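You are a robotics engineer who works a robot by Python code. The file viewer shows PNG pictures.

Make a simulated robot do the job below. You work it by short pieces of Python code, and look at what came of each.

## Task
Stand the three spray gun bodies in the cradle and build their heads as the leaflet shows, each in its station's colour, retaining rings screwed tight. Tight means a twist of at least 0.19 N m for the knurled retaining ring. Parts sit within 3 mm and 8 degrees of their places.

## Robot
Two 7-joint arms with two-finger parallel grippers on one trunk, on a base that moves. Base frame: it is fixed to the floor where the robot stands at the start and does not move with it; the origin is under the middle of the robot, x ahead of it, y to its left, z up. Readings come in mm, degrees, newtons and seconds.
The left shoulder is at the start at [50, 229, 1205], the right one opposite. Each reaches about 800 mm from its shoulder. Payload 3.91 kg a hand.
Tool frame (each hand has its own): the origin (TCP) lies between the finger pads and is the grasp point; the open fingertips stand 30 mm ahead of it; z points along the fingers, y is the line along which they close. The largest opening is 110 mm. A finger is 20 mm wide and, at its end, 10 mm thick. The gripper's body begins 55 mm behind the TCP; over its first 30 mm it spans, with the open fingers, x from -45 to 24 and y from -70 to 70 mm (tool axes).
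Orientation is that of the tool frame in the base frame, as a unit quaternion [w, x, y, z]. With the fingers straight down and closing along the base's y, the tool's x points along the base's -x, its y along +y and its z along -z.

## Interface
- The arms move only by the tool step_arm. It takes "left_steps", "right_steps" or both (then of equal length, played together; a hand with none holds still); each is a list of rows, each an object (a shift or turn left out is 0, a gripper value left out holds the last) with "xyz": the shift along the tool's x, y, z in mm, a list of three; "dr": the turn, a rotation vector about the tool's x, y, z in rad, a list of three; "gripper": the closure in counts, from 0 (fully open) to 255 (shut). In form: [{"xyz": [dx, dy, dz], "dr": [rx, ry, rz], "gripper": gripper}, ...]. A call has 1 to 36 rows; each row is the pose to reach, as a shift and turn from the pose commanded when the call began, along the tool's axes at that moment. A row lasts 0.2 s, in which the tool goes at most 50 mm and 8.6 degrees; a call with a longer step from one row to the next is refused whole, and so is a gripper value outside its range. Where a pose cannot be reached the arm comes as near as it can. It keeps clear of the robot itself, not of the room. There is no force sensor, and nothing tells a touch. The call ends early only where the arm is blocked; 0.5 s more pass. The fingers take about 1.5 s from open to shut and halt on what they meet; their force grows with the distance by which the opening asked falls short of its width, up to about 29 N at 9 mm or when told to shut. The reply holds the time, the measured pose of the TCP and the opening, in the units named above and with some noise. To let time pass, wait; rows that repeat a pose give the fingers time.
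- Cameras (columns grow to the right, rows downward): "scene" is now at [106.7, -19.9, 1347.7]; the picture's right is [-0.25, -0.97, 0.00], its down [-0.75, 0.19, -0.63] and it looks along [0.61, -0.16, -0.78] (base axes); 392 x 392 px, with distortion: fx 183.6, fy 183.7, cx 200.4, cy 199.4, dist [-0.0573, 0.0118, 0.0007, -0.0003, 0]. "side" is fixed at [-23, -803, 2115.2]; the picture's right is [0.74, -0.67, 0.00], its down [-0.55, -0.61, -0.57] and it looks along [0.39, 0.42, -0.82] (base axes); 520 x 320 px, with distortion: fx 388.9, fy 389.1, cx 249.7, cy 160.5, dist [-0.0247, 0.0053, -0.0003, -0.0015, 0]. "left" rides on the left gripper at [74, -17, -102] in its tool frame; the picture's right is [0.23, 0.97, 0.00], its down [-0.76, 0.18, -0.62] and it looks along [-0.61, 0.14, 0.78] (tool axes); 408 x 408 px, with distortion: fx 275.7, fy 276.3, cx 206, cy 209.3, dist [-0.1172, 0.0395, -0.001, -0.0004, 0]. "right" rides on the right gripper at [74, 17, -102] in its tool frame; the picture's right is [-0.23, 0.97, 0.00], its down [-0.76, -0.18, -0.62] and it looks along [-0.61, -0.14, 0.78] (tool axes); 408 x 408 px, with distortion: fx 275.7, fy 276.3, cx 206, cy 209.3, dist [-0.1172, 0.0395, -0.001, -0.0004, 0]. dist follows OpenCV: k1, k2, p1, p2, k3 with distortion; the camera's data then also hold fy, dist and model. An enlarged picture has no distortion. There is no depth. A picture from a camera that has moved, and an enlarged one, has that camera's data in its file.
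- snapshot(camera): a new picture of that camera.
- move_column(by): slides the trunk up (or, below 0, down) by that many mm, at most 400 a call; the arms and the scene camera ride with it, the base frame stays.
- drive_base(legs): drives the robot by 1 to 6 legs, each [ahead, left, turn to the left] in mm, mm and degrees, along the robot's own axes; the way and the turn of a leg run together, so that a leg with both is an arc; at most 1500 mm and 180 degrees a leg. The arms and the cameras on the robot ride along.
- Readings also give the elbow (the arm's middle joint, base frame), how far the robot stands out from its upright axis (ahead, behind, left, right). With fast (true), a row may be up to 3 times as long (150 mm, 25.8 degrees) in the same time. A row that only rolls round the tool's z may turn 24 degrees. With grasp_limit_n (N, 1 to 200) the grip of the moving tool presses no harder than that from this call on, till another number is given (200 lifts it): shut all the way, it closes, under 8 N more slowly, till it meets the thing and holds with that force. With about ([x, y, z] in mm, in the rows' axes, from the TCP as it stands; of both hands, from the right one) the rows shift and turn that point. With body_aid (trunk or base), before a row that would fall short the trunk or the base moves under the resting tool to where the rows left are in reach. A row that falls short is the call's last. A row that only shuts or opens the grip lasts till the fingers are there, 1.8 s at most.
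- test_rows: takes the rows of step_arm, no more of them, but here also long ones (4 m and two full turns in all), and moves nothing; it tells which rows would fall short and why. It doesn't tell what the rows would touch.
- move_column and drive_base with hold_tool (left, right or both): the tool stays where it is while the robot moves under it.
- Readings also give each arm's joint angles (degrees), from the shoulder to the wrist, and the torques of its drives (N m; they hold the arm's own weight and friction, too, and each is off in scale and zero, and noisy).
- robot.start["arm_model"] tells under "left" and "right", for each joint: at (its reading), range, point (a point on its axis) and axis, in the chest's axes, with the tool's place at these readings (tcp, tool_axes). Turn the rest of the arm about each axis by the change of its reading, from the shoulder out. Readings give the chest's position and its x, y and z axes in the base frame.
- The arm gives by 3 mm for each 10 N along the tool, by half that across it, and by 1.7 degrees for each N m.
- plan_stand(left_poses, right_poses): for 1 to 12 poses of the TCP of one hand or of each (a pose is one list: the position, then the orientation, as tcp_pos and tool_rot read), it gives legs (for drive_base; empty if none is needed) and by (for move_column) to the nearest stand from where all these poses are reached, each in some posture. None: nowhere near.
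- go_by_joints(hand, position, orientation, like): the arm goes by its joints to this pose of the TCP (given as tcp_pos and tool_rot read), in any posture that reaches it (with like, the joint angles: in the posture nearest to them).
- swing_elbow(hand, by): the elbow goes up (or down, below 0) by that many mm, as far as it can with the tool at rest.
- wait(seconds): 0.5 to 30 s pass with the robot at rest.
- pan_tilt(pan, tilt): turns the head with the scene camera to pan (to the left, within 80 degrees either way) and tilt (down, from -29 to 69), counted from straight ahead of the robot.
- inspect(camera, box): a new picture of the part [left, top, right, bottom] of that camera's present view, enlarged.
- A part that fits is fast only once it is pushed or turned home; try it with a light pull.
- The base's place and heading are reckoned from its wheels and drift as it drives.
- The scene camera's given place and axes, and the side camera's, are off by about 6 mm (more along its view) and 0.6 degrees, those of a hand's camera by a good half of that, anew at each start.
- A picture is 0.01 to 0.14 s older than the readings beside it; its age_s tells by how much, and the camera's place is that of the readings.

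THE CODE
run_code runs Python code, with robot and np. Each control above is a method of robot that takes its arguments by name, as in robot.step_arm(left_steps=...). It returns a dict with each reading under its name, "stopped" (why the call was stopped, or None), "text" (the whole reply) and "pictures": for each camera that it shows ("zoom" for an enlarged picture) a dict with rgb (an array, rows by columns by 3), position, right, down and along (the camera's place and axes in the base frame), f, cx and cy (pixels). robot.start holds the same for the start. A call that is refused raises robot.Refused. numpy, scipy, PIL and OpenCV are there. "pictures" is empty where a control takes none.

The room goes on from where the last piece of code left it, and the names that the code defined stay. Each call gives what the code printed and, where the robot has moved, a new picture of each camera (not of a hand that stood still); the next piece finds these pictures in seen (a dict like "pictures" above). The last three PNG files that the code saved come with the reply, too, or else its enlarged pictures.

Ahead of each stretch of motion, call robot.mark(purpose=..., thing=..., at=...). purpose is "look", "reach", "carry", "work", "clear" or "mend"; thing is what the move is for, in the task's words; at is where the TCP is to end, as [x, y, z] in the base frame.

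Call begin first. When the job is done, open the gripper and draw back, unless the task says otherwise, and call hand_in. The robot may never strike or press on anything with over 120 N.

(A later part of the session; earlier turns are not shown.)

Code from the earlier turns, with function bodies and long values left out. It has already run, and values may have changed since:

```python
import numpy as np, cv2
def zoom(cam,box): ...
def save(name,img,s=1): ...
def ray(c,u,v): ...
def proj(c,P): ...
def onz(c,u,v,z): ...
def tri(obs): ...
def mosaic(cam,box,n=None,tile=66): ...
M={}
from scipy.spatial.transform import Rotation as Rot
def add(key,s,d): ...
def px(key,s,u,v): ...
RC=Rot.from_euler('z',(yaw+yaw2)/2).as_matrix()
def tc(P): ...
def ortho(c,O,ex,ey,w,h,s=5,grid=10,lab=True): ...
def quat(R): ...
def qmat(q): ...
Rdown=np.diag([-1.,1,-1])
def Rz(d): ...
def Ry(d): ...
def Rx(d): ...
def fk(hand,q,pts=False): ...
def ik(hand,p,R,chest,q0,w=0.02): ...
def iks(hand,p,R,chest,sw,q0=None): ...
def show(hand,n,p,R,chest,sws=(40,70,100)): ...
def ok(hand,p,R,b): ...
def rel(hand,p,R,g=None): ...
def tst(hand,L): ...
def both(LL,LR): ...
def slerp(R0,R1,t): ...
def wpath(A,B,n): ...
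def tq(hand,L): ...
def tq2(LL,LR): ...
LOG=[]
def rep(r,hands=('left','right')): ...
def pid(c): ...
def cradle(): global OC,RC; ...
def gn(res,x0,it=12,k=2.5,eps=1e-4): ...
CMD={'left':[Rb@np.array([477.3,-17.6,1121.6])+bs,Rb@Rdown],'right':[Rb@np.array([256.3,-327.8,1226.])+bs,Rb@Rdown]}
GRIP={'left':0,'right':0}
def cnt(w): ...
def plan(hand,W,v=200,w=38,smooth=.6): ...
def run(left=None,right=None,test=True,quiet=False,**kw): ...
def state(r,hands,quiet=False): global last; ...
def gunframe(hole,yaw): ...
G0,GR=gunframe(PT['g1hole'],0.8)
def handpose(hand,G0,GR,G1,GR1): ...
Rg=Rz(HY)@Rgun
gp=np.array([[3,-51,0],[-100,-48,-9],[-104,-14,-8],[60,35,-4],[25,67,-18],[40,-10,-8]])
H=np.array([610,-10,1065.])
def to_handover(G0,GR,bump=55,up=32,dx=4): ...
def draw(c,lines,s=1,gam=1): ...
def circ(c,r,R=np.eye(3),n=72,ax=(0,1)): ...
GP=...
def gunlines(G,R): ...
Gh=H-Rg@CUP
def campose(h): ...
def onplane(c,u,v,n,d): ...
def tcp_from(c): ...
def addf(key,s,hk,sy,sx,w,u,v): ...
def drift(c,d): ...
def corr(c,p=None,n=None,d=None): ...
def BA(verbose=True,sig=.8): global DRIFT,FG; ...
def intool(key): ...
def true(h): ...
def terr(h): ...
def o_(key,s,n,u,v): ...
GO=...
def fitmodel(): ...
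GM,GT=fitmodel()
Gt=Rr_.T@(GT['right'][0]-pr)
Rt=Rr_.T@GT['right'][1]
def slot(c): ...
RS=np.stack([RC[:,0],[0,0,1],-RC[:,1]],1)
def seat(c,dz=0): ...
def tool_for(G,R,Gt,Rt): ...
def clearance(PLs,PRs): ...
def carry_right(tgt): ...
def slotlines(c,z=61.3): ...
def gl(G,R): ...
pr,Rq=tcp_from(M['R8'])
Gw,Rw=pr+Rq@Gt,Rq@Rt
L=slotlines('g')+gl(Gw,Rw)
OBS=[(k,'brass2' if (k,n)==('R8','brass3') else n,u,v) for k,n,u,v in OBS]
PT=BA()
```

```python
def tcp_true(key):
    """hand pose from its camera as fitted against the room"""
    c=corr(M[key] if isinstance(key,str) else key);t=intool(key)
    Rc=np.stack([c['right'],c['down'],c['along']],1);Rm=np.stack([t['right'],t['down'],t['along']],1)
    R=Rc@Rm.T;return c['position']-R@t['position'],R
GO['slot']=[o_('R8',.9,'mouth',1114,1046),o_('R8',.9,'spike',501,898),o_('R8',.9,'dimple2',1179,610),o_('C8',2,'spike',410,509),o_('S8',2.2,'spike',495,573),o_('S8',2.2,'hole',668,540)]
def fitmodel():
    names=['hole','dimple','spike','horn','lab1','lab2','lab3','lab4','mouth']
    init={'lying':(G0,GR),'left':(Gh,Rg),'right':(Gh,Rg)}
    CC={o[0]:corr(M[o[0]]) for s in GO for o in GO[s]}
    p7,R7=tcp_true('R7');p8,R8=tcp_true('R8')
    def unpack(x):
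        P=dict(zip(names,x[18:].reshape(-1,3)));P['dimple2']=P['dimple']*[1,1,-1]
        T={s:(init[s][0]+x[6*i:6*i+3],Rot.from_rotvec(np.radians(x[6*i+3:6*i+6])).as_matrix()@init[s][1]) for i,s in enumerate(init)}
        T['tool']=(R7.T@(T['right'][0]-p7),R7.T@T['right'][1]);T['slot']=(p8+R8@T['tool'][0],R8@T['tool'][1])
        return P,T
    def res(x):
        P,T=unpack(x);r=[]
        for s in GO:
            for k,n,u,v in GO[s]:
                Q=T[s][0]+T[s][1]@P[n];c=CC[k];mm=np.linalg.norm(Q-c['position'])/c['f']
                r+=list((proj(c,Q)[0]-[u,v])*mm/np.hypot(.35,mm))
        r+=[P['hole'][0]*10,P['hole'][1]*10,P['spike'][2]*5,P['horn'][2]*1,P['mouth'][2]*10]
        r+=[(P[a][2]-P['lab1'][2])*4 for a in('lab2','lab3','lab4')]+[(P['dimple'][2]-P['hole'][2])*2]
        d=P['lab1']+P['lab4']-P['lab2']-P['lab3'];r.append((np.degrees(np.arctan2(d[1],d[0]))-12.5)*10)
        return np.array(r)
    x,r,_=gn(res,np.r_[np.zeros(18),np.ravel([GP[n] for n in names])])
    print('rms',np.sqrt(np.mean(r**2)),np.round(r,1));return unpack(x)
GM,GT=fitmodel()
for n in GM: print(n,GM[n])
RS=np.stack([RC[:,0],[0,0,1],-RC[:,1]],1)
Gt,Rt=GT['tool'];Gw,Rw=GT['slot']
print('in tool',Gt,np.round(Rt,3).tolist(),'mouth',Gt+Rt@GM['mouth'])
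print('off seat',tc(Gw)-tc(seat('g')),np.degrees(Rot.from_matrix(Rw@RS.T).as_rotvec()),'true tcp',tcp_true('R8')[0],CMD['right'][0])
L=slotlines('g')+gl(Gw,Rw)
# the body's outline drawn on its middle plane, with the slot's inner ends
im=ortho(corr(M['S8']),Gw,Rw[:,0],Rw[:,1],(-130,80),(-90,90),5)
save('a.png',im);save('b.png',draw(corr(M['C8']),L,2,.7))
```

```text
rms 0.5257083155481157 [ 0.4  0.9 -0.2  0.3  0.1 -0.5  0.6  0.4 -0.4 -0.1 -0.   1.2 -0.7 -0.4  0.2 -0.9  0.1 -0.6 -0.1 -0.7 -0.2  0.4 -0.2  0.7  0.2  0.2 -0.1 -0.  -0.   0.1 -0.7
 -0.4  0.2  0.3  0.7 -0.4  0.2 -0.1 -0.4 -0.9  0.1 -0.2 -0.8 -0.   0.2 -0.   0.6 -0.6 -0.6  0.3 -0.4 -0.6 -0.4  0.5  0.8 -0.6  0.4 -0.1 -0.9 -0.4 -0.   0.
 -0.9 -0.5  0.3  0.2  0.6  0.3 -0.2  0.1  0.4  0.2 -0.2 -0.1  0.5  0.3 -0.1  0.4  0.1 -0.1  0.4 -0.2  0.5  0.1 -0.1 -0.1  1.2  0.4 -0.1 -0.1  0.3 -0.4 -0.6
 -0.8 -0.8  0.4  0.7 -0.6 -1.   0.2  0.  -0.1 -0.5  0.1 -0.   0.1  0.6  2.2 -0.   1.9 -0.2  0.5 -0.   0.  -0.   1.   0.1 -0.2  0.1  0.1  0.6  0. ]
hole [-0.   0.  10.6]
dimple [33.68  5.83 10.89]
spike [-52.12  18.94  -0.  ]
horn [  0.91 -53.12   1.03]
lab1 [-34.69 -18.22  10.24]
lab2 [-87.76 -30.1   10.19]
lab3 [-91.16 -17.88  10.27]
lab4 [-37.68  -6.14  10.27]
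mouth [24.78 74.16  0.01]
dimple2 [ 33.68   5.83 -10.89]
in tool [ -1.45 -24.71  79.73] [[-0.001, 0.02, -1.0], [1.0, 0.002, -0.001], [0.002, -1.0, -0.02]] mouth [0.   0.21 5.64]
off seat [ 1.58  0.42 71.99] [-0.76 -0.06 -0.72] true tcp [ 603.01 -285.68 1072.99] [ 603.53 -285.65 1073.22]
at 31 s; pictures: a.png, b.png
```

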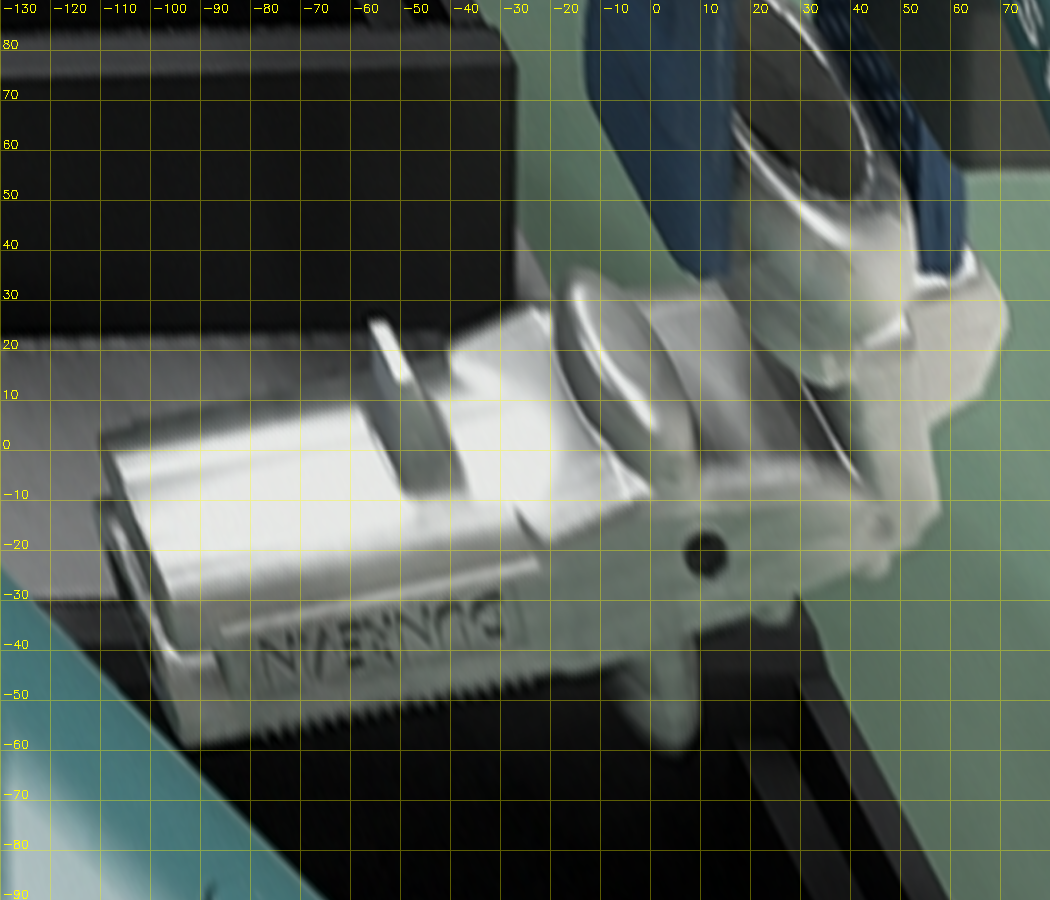

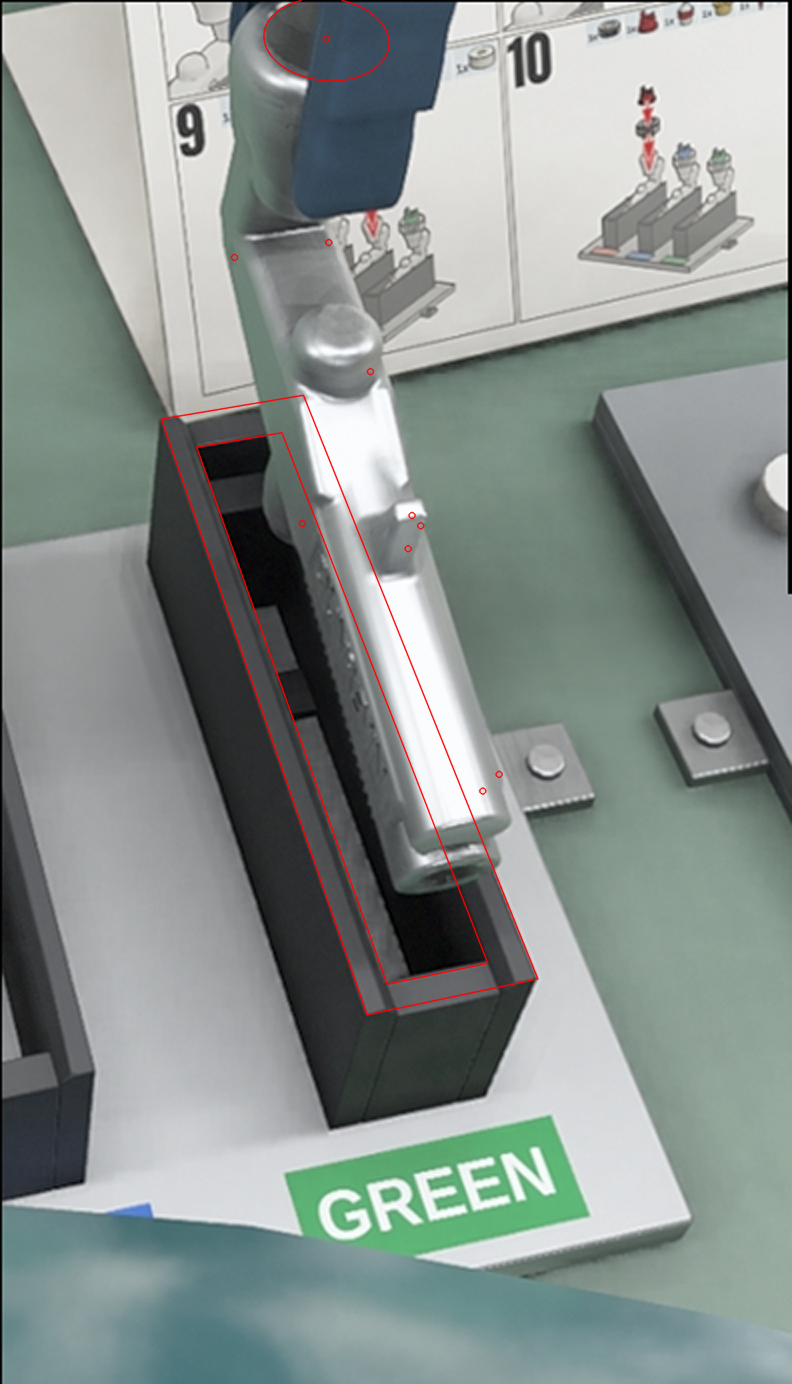

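```python
pt,Rt8=tcp_true('R8');dp=CMD['right'][0]-pt;dR=CMD['right'][1]@Rt8.T
print(dp,np.degrees(Rot.from_matrix(dR).as_rotvec()))
def cmd_for(G,R):
    p,Rq=tool_for(G,R,Gt,Rt);return p+dp,dR@Rq
A=cmd_for(seat('g',64),RS);B=cmd_for(seat('g',18),RS);print(A,B)
r=run(right=plan('right',[(A[0],A[1],dict(v=25)),(B[0],B[1],dict(v=35))],smooth=.4));terr('right')
M['R9']=mosaic('right',[15,30,285,240])
M['C9']=mosaic('scene',[205,170,260,268])
save('a.png',draw(corr(M['R9']),slotlines('g'),.9,.7));save('b.png',draw(corr(M['C9']),[],1.6,.7))
```

```text
[0.52 0.03 0.23] [-0.15  0.19  0.27]
(array([ 602.02, -286.76, 1065.19]), array([[ 0.03,  1.  , -0.  ],
       [ 1.  , -0.03,  0.02],
       [ 0.02, -0.  , -1.  ]])) (array([ 602.02, -286.76, 1019.19]), array([[ 0.03,  1.  , -0.  ],
       [ 1.  , -0.03,  0.02],
       [ 0.02, -0.  , -1.  ]]))
t 33.3 right cmd [ 602.02 -286.76 1019.19] err [ 0.48 -0.34 -0.39] [ 0.06 -0.3  -0.02] w 35.2 q [ 88  46 -87 114 -90  91 -20] elb [468.8, -558.2, 1197.3] tq [11.64, 0.47, 6.4, -0.29, 0.14, -0.09, 0.0] chest z 1204.5
right cam err [-1.38  0.06 -0.19] [ 0.16 -0.17 -0.08]
at 33 s; pictures: scene, right, side, a.png, b.png
```

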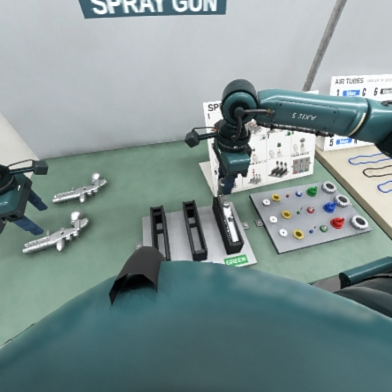

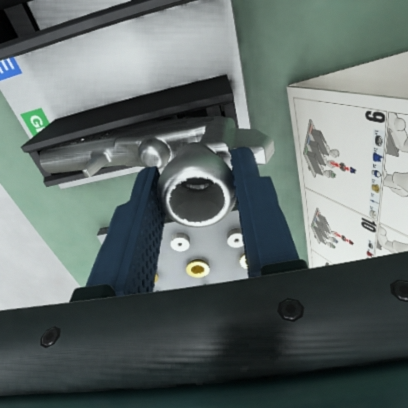

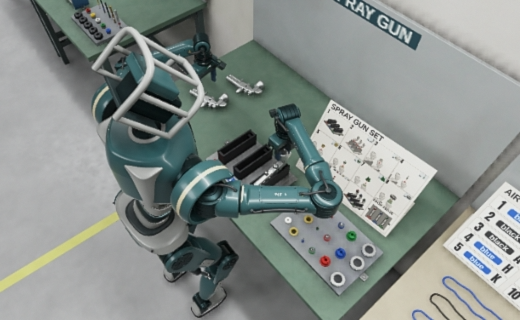

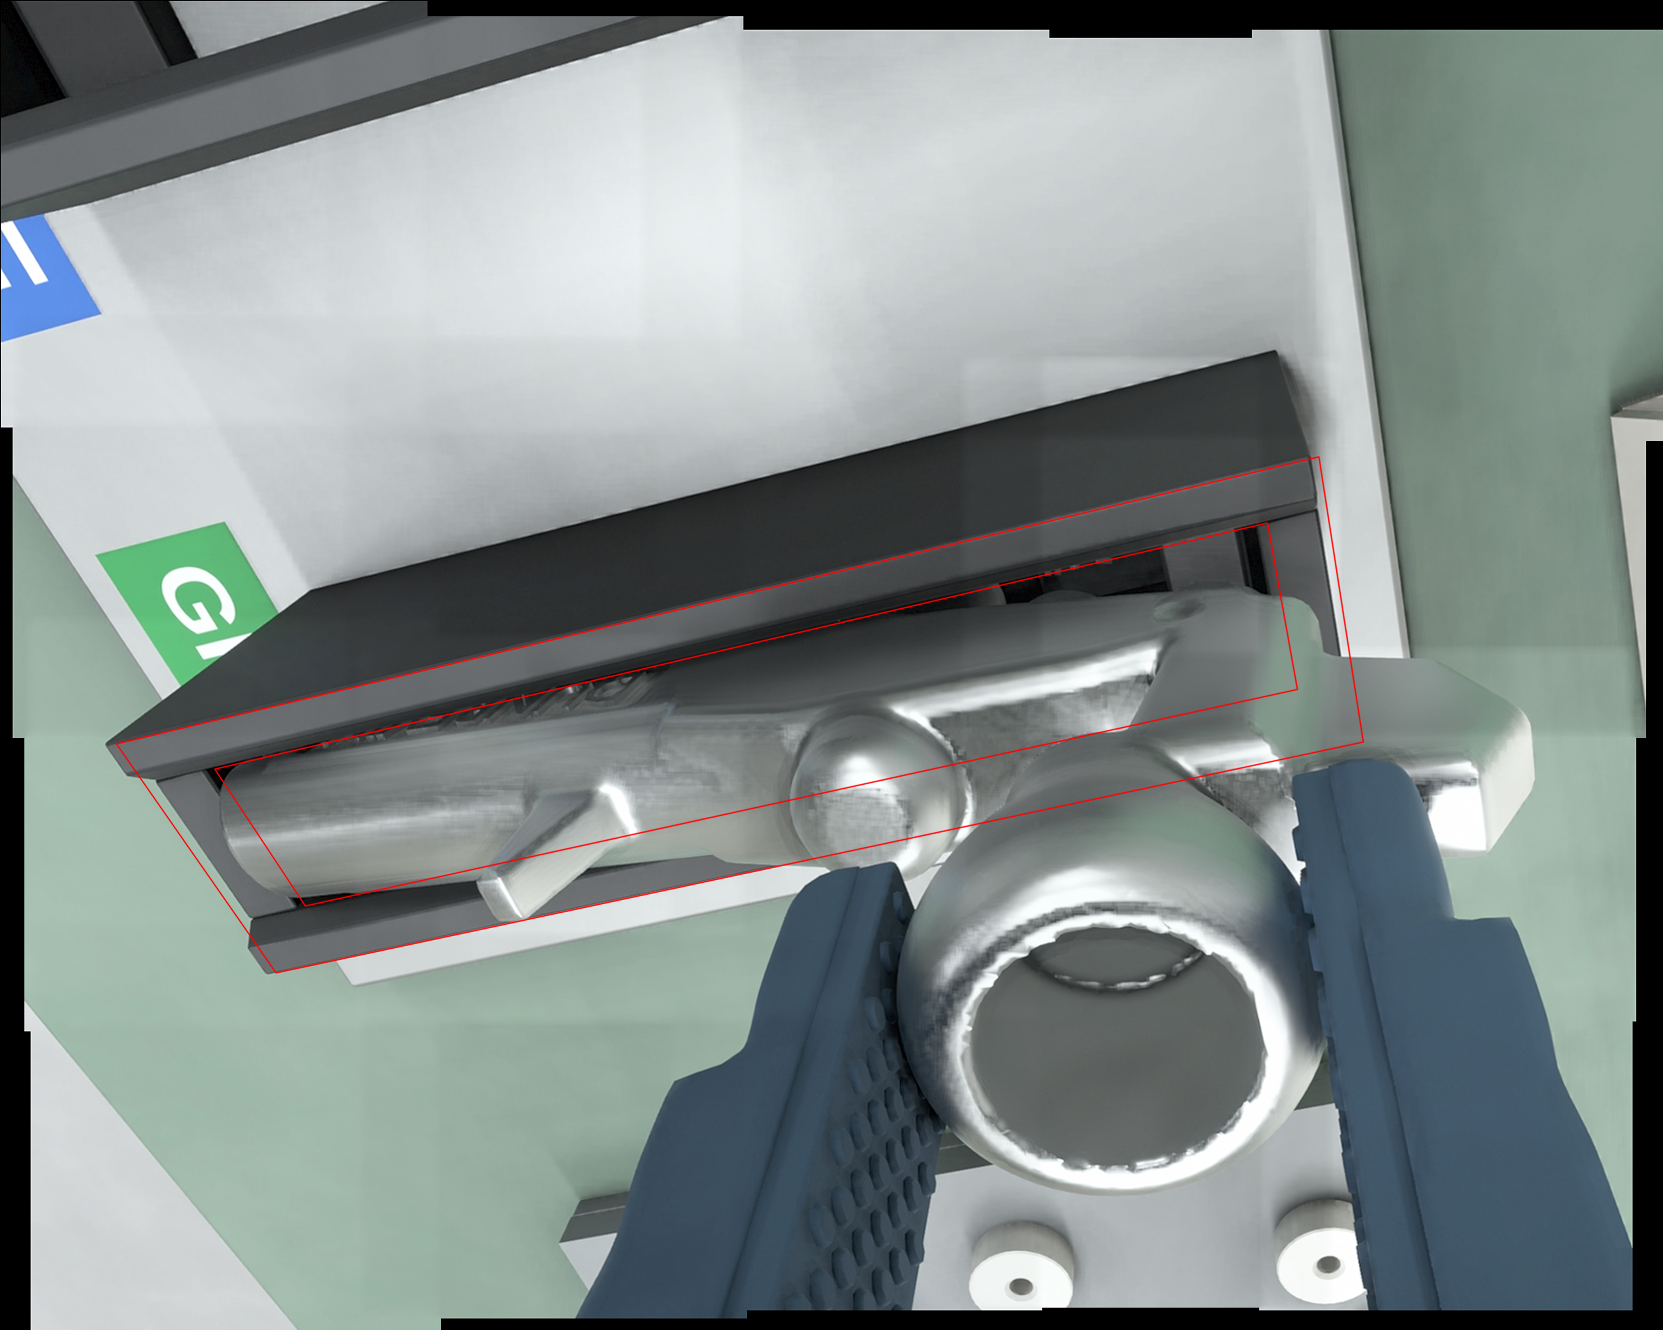

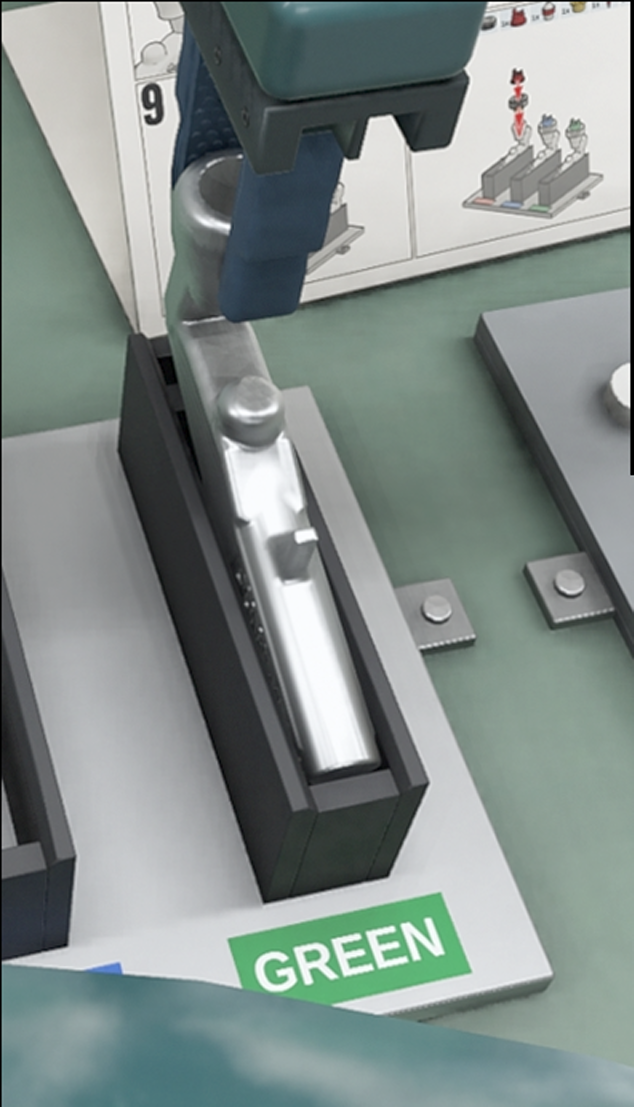

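```python
B=cmd_for(seat('g',-1.0),RS)
r=run(right=plan('right',[(B[0],B[1],dict(v=22))],smooth=.4));terr('right')
M['R10']=mosaic('right',[15,30,285,240])
save('a.png',draw(corr(M['R10']),slotlines('g'),.9,.7))
```

```text
t 34.8 right cmd [ 602.02 -286.76 1000.19] err [-0.42  0.26  3.91] [ 0.06 -0.3  -0.02] w 35.3 q [ 86  46 -88 114 -92  90 -20] elb [470.4, -558.8, 1189.8] tq [9.74, 1.51, 4.4, 0.19, 0.07, -0.04, 0.08] chest z 1205.1
right cam err [-2.31  0.14  2.49] [ 0.08 -0.26 -0.16]
at 35 s; pictures: scene, right, side, a.png
```

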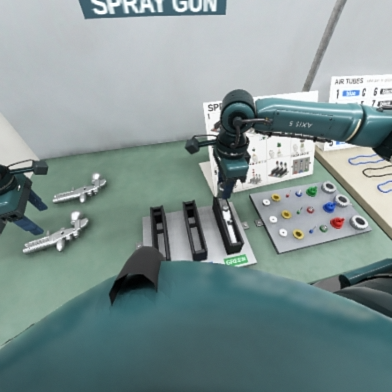

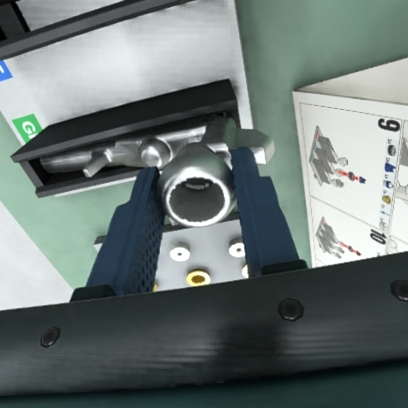

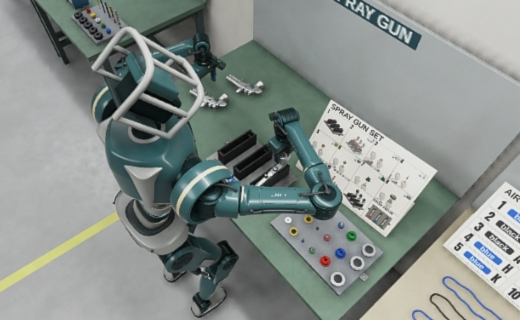

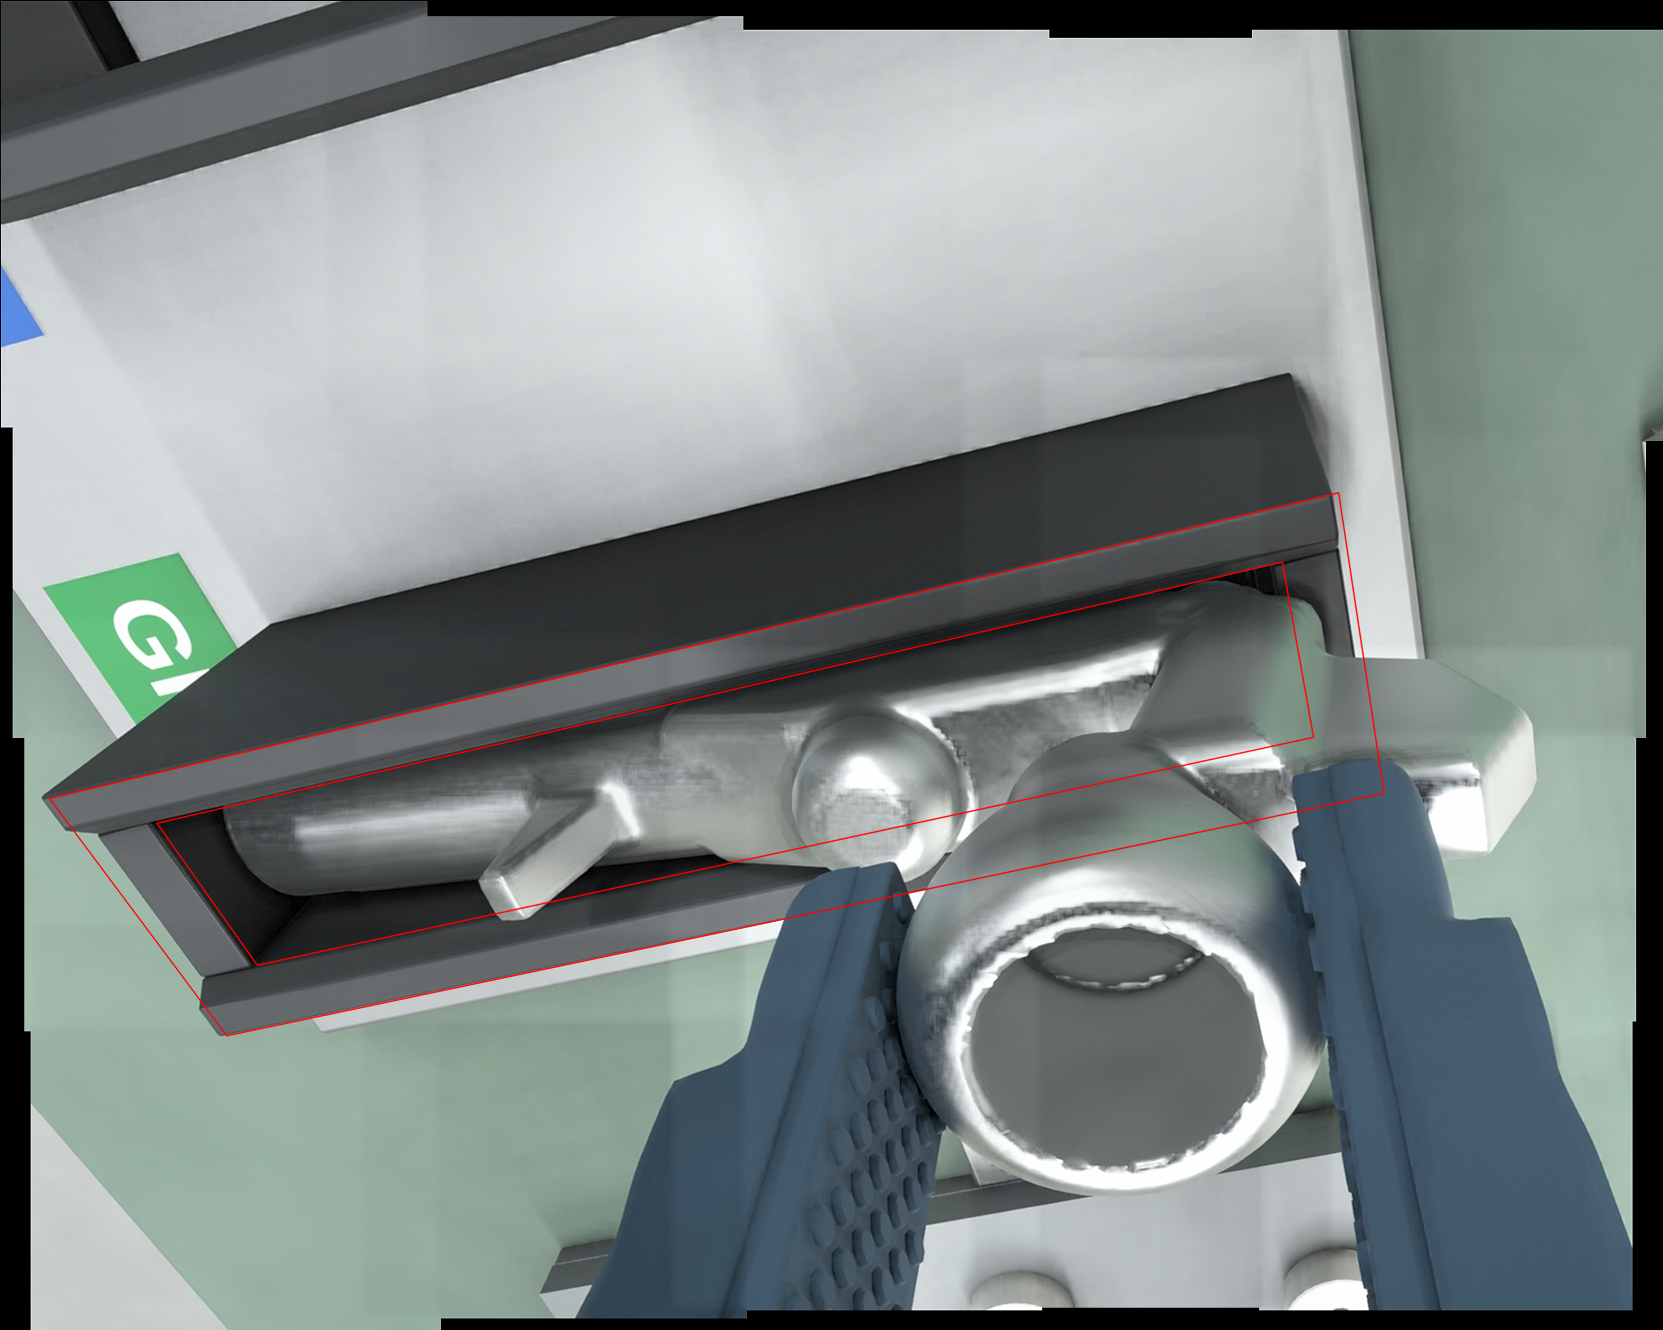

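```python
M['L10']=mosaic('left',[110,0,280,225])
save('a.png',M['L10']['rgb'],1)
```

```text
at 35 s; pictures: a.png
```

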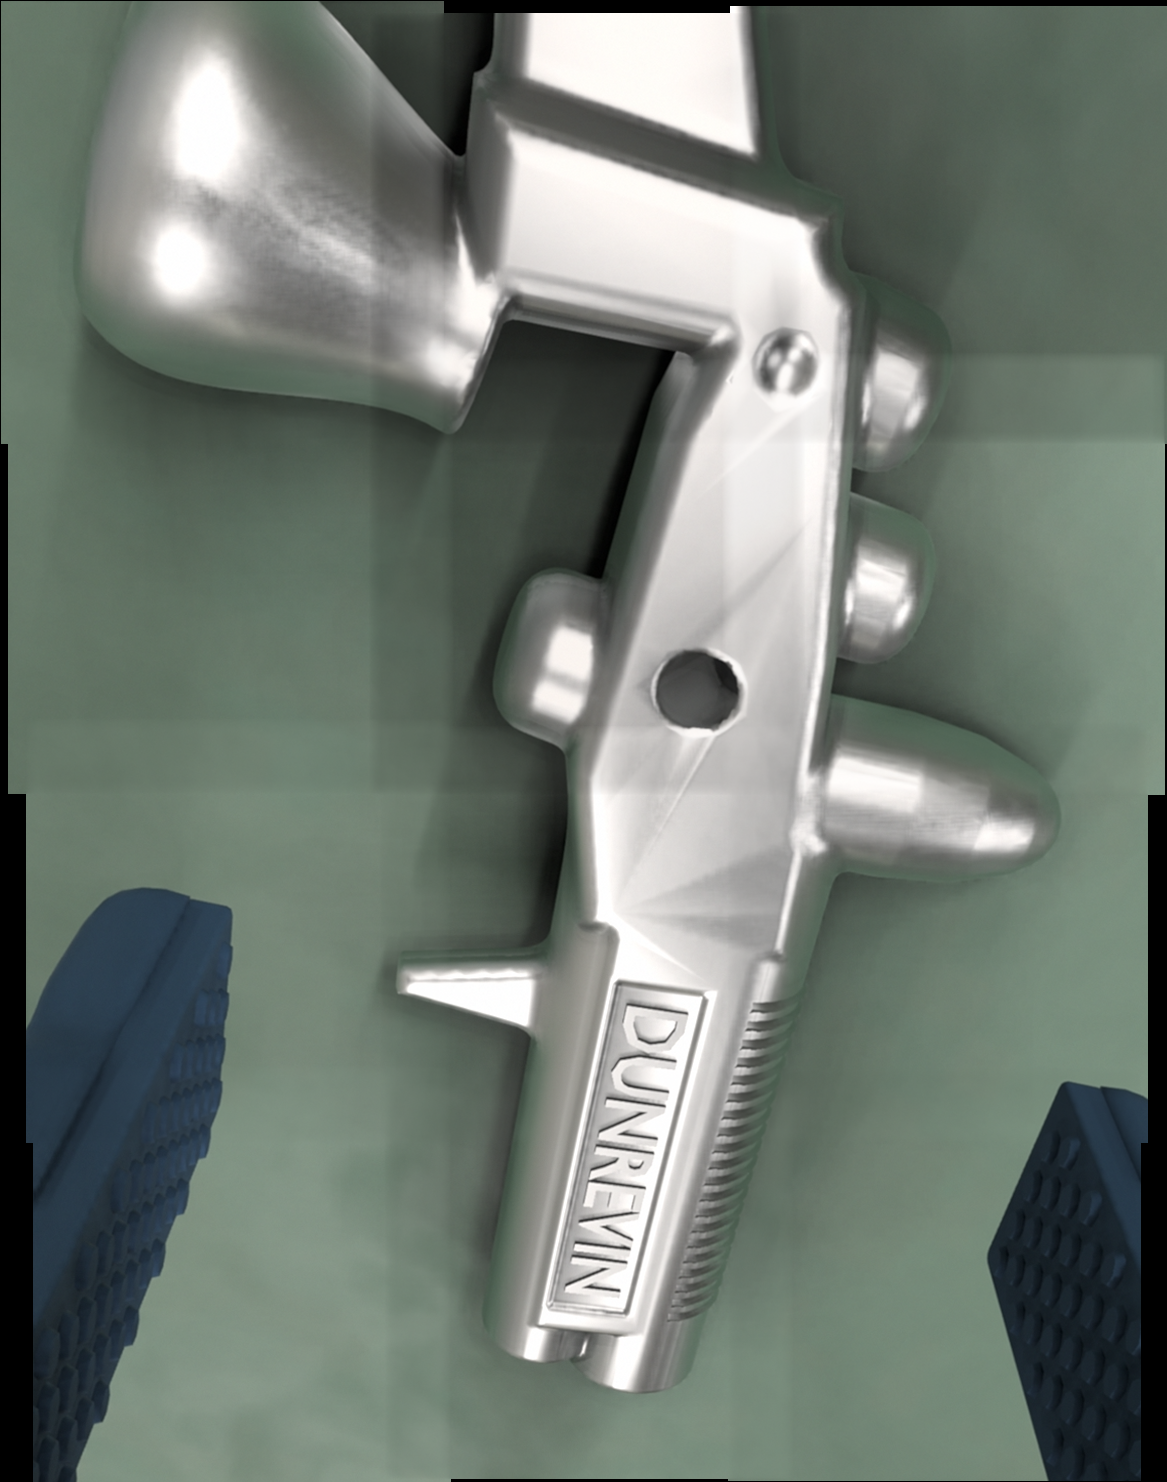

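```python
def fitlying(obs,guess):
    G1,R1=GT['lying']
    def pose(x): return np.array([x[0],x[1],G1[2]+x[3]]),Rz(x[2])@R1
    def res(x):
        G,R=pose(x);return np.r_[np.concatenate([(proj(corr(M[k]),G+R@GM[n])[0]-[u,v])/3 for k,n,u,v in obs]),x[3]/.7]
    x,r,_=gn(res,guess);print(x,np.round(r,1));return pose(x),x[2]
(G2,R2),y2=fitlying([o_('L10',1,n,*uv) for n,uv in dict(hole=(697,692),dimple=(786,364),lab1=(706,993),lab4=(619,982),lab2=(627,1314),lab3=(547,1307),spike=(399,975)).items()],[647,192,6,0])
G1,R1=GT['lying']
grel=(R1.T@(np.array([447.5,214.5,888])-G1),R1.T@(Rz(90.8)@Rdown))
g2=(G2+R2@grel[0],R2@grel[1]);g2[0][2]=888;print(G1,G2,g2[0],np.degrees(np.arctan2(g2[1][1,0],g2[1][0,0])))
def left_grasp(g):
    P=plan('left',[(g[0]+[0,0,42],g[1],dict(v=120)),(g[0],g[1],dict(v=70))],smooth=.4)
    return P
PLs=left_grasp(g2)
p,R=CMD['right']
robot.mark(purpose='clear',thing='spray gun body',at=[602,-287,1050])
r=run(right=[(p+[-.5,0,2],R,cnt(58))])
wait=(H+[0,-75,78],Rz(-190)@Rdown)
PR=plan('right',[(p+[0,0,48],R,dict(v=90)),(wait[0],wait[1],dict(v=150))])
robot.mark(purpose='reach',thing='spray gun body',at=[float(x) for x in g2[0]])
PLs+=[(PLs[-1][0],PLs[-1][1],255)]
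print(len(PLs),len(PR))
r=run(left=PLs,right=PR)
```

```text
[647.42 189.03   6.92  -0.16] [ 0.2 -0.4 -0.2  0.3  1.  -0.  -0.9 -0.3  0.5  0.1 -0.5  0.7 -0.1 -0.3 -0.2]
[454.71 146.09 865.25] [647.42 189.03 865.09] [632.02 256.07 888.  ] -82.28262830244142
t 36.1 right cmd [ 601.52 -286.76 1002.19] err [-1.82  0.66 -0.29] [ 0.07  0.18 -0.02] w 57.2 q [ 86  46 -88 114 -92  90 -20] elb [470.5, -558.1, 1190.6] tq [10.47, 0.9, 5.51, -0.06, 0.0, -0.13, 0.0] chest z 1205.0
9 19
t 40.4 left cmd [632.02 256.07 888.  ] err [-0.12  0.83 -0.2 ] [-0.01  0.16 -0.01] w 35.0 q [  39   62  -46   97 -112   90  -56] elb [355.0, 373.8, 1085.4] tq [12.36, 11.41, 5.56, 2.44, 0.02, -0.19, 0.35] chest z 1202.0
t 40.4 right cmd [ 610.  -85. 1143.] err [-0.7  1.2  1.4] [-0.1   0.12  0.02] w 57.2 q [106   8 -85  86 -75  98  90] elb [540.1, -372.5, 1285.4] tq [12.32, 2.34, 5.44, -1.8, -0.08, -0.05, 0.0] chest z 1202.0
at 40 s; pictures: scene, right, left, side
```

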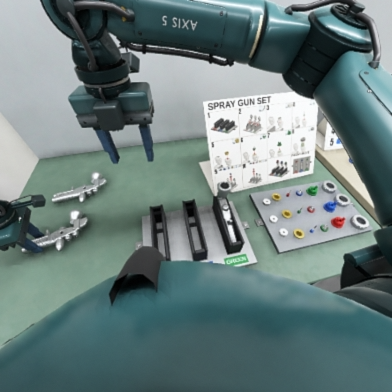

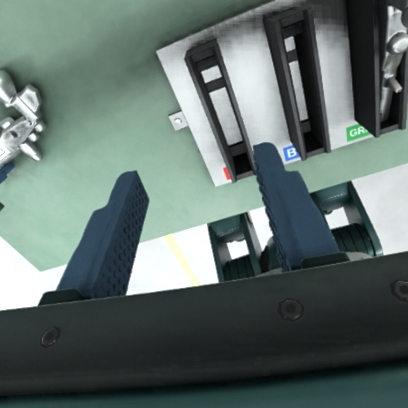

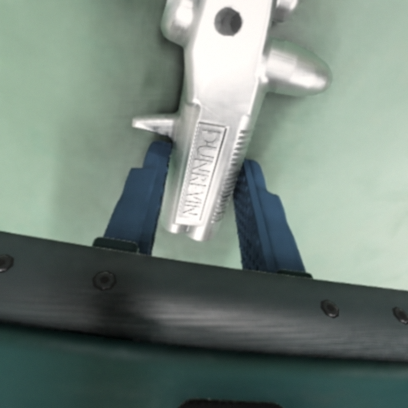

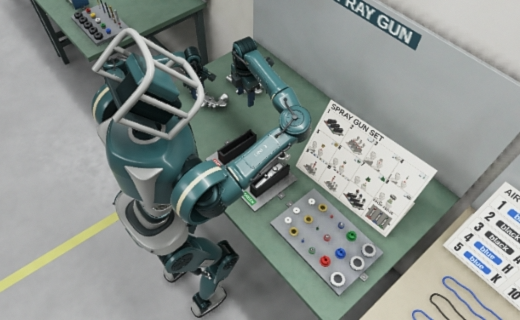

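```python
M['R11']=mosaic('right',[100,0,408,215])
BHO=(np.array([641.58,77.01,980.]),None)
for l in LOG:
    if 'cmd' in l and abs(l['cmd']['left'][0][2]-980)<.01 and abs(l['cmd']['left'][0][0]-641.58)<.05: BHO=(l['cmd']['left'][0].copy(),l['cmd']['left'][1].copy())
def to_handover(G0,GR,bump=45,up=32):
    A=(CMD['left'][0]+[0,0,up],CMD['left'][1])
    W=[(A[0],A[1],dict(v=80))]+[(p+[0,0,bump*np.sin(np.pi*((i+1)/8)**.9)],R) for i,(p,R) in enumerate(wpath(A,BHO,8))]
    PL=plan('left',W,v=170,w=34)
    for p,R,g in PL[::2]:
        Q=p+(R@CMD['left'][1].T@((G0+np.vstack([gp,[[25,75,0]]])@GR.T)-CMD['left'][0]).T).T;print(p.round(),Q[:,2].min().round(),Q[-1].round(),end=' | ')
    print()
    return PL
PLs=to_handover(G2,R2)
Rr=Rz(-212.8)@Rdown
PR=plan('right',[((613,-16,1128),Rr,dict(v=90))])
PR=[(CMD['right'][0],CMD['right'][1],GRIP['right'])]*(len(PLs)-len(PR)+1)+PR
robot.mark(purpose='carry',thing='spray gun body',at=[float(x) for x in BHO[0]])
r=run(left=PLs,right=PR)
M['R12']=mosaic('right',[50,90,285,230]);M['C12']=mosaic('scene',[72,165,132,220])
save('a.png',M['R12']['rgb'],.9);save('b.png',M['C12']['rgb'],2.2);save('c.png',(255*(M['R11']['rgb']/255.)**.75),.75)
```

```text
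[632. 256. 891.] 855.0 [720. 158. 874.] | [633. 254. 910.] 875.0 [721. 155. 895.] | [644. 238. 928.] 889.0 [729. 135. 930.] | [659. 211. 939.] 896.0 [735. 105. 965.] | [670. 184. 950.] 904.0 [732.  76. 998.] | [676. 157. 960.] 914.0 [ 719.   50. 1026.] | [674. 130. 968.] 925.0 [ 696.   27. 1048.] | [664. 105. 974.] 936.0 [ 663.    8. 1064.] | [649.  84. 978.] 946.0 [ 624.   -6. 1072.] | [642.  77. 980.] 948.0 [ 609.  -11. 1074.] | 
t 44.9 left cmd [641.58  77.01 980.  ] err [ 0.82  0.29 -0.8 ] [ 0.24  0.28 -0.07] w 35.0 q [  -8   53  -19  122 -156    4  -57] elb [237.4, 351.5, 1014.1] tq [8.96, 10.26, 4.99, 4.91, 0.33, -1.28, 0.47] chest z 1203.9
t 44.9 right cmd [ 613.  -16. 1128.] err [1.  0.6 0.1] [-0.17 -0.19 -0.08] w 57.2 q [106  -5 -88  74 -76  95 112] elb [536.8, -304.8, 1287.6] tq [12.66, 3.3, 5.46, -1.26, 0.04, -0.09, 0.02] chest z 1203.9
at 45 s; pictures: scene, right, left, side, a.png, b.png, c.png
```

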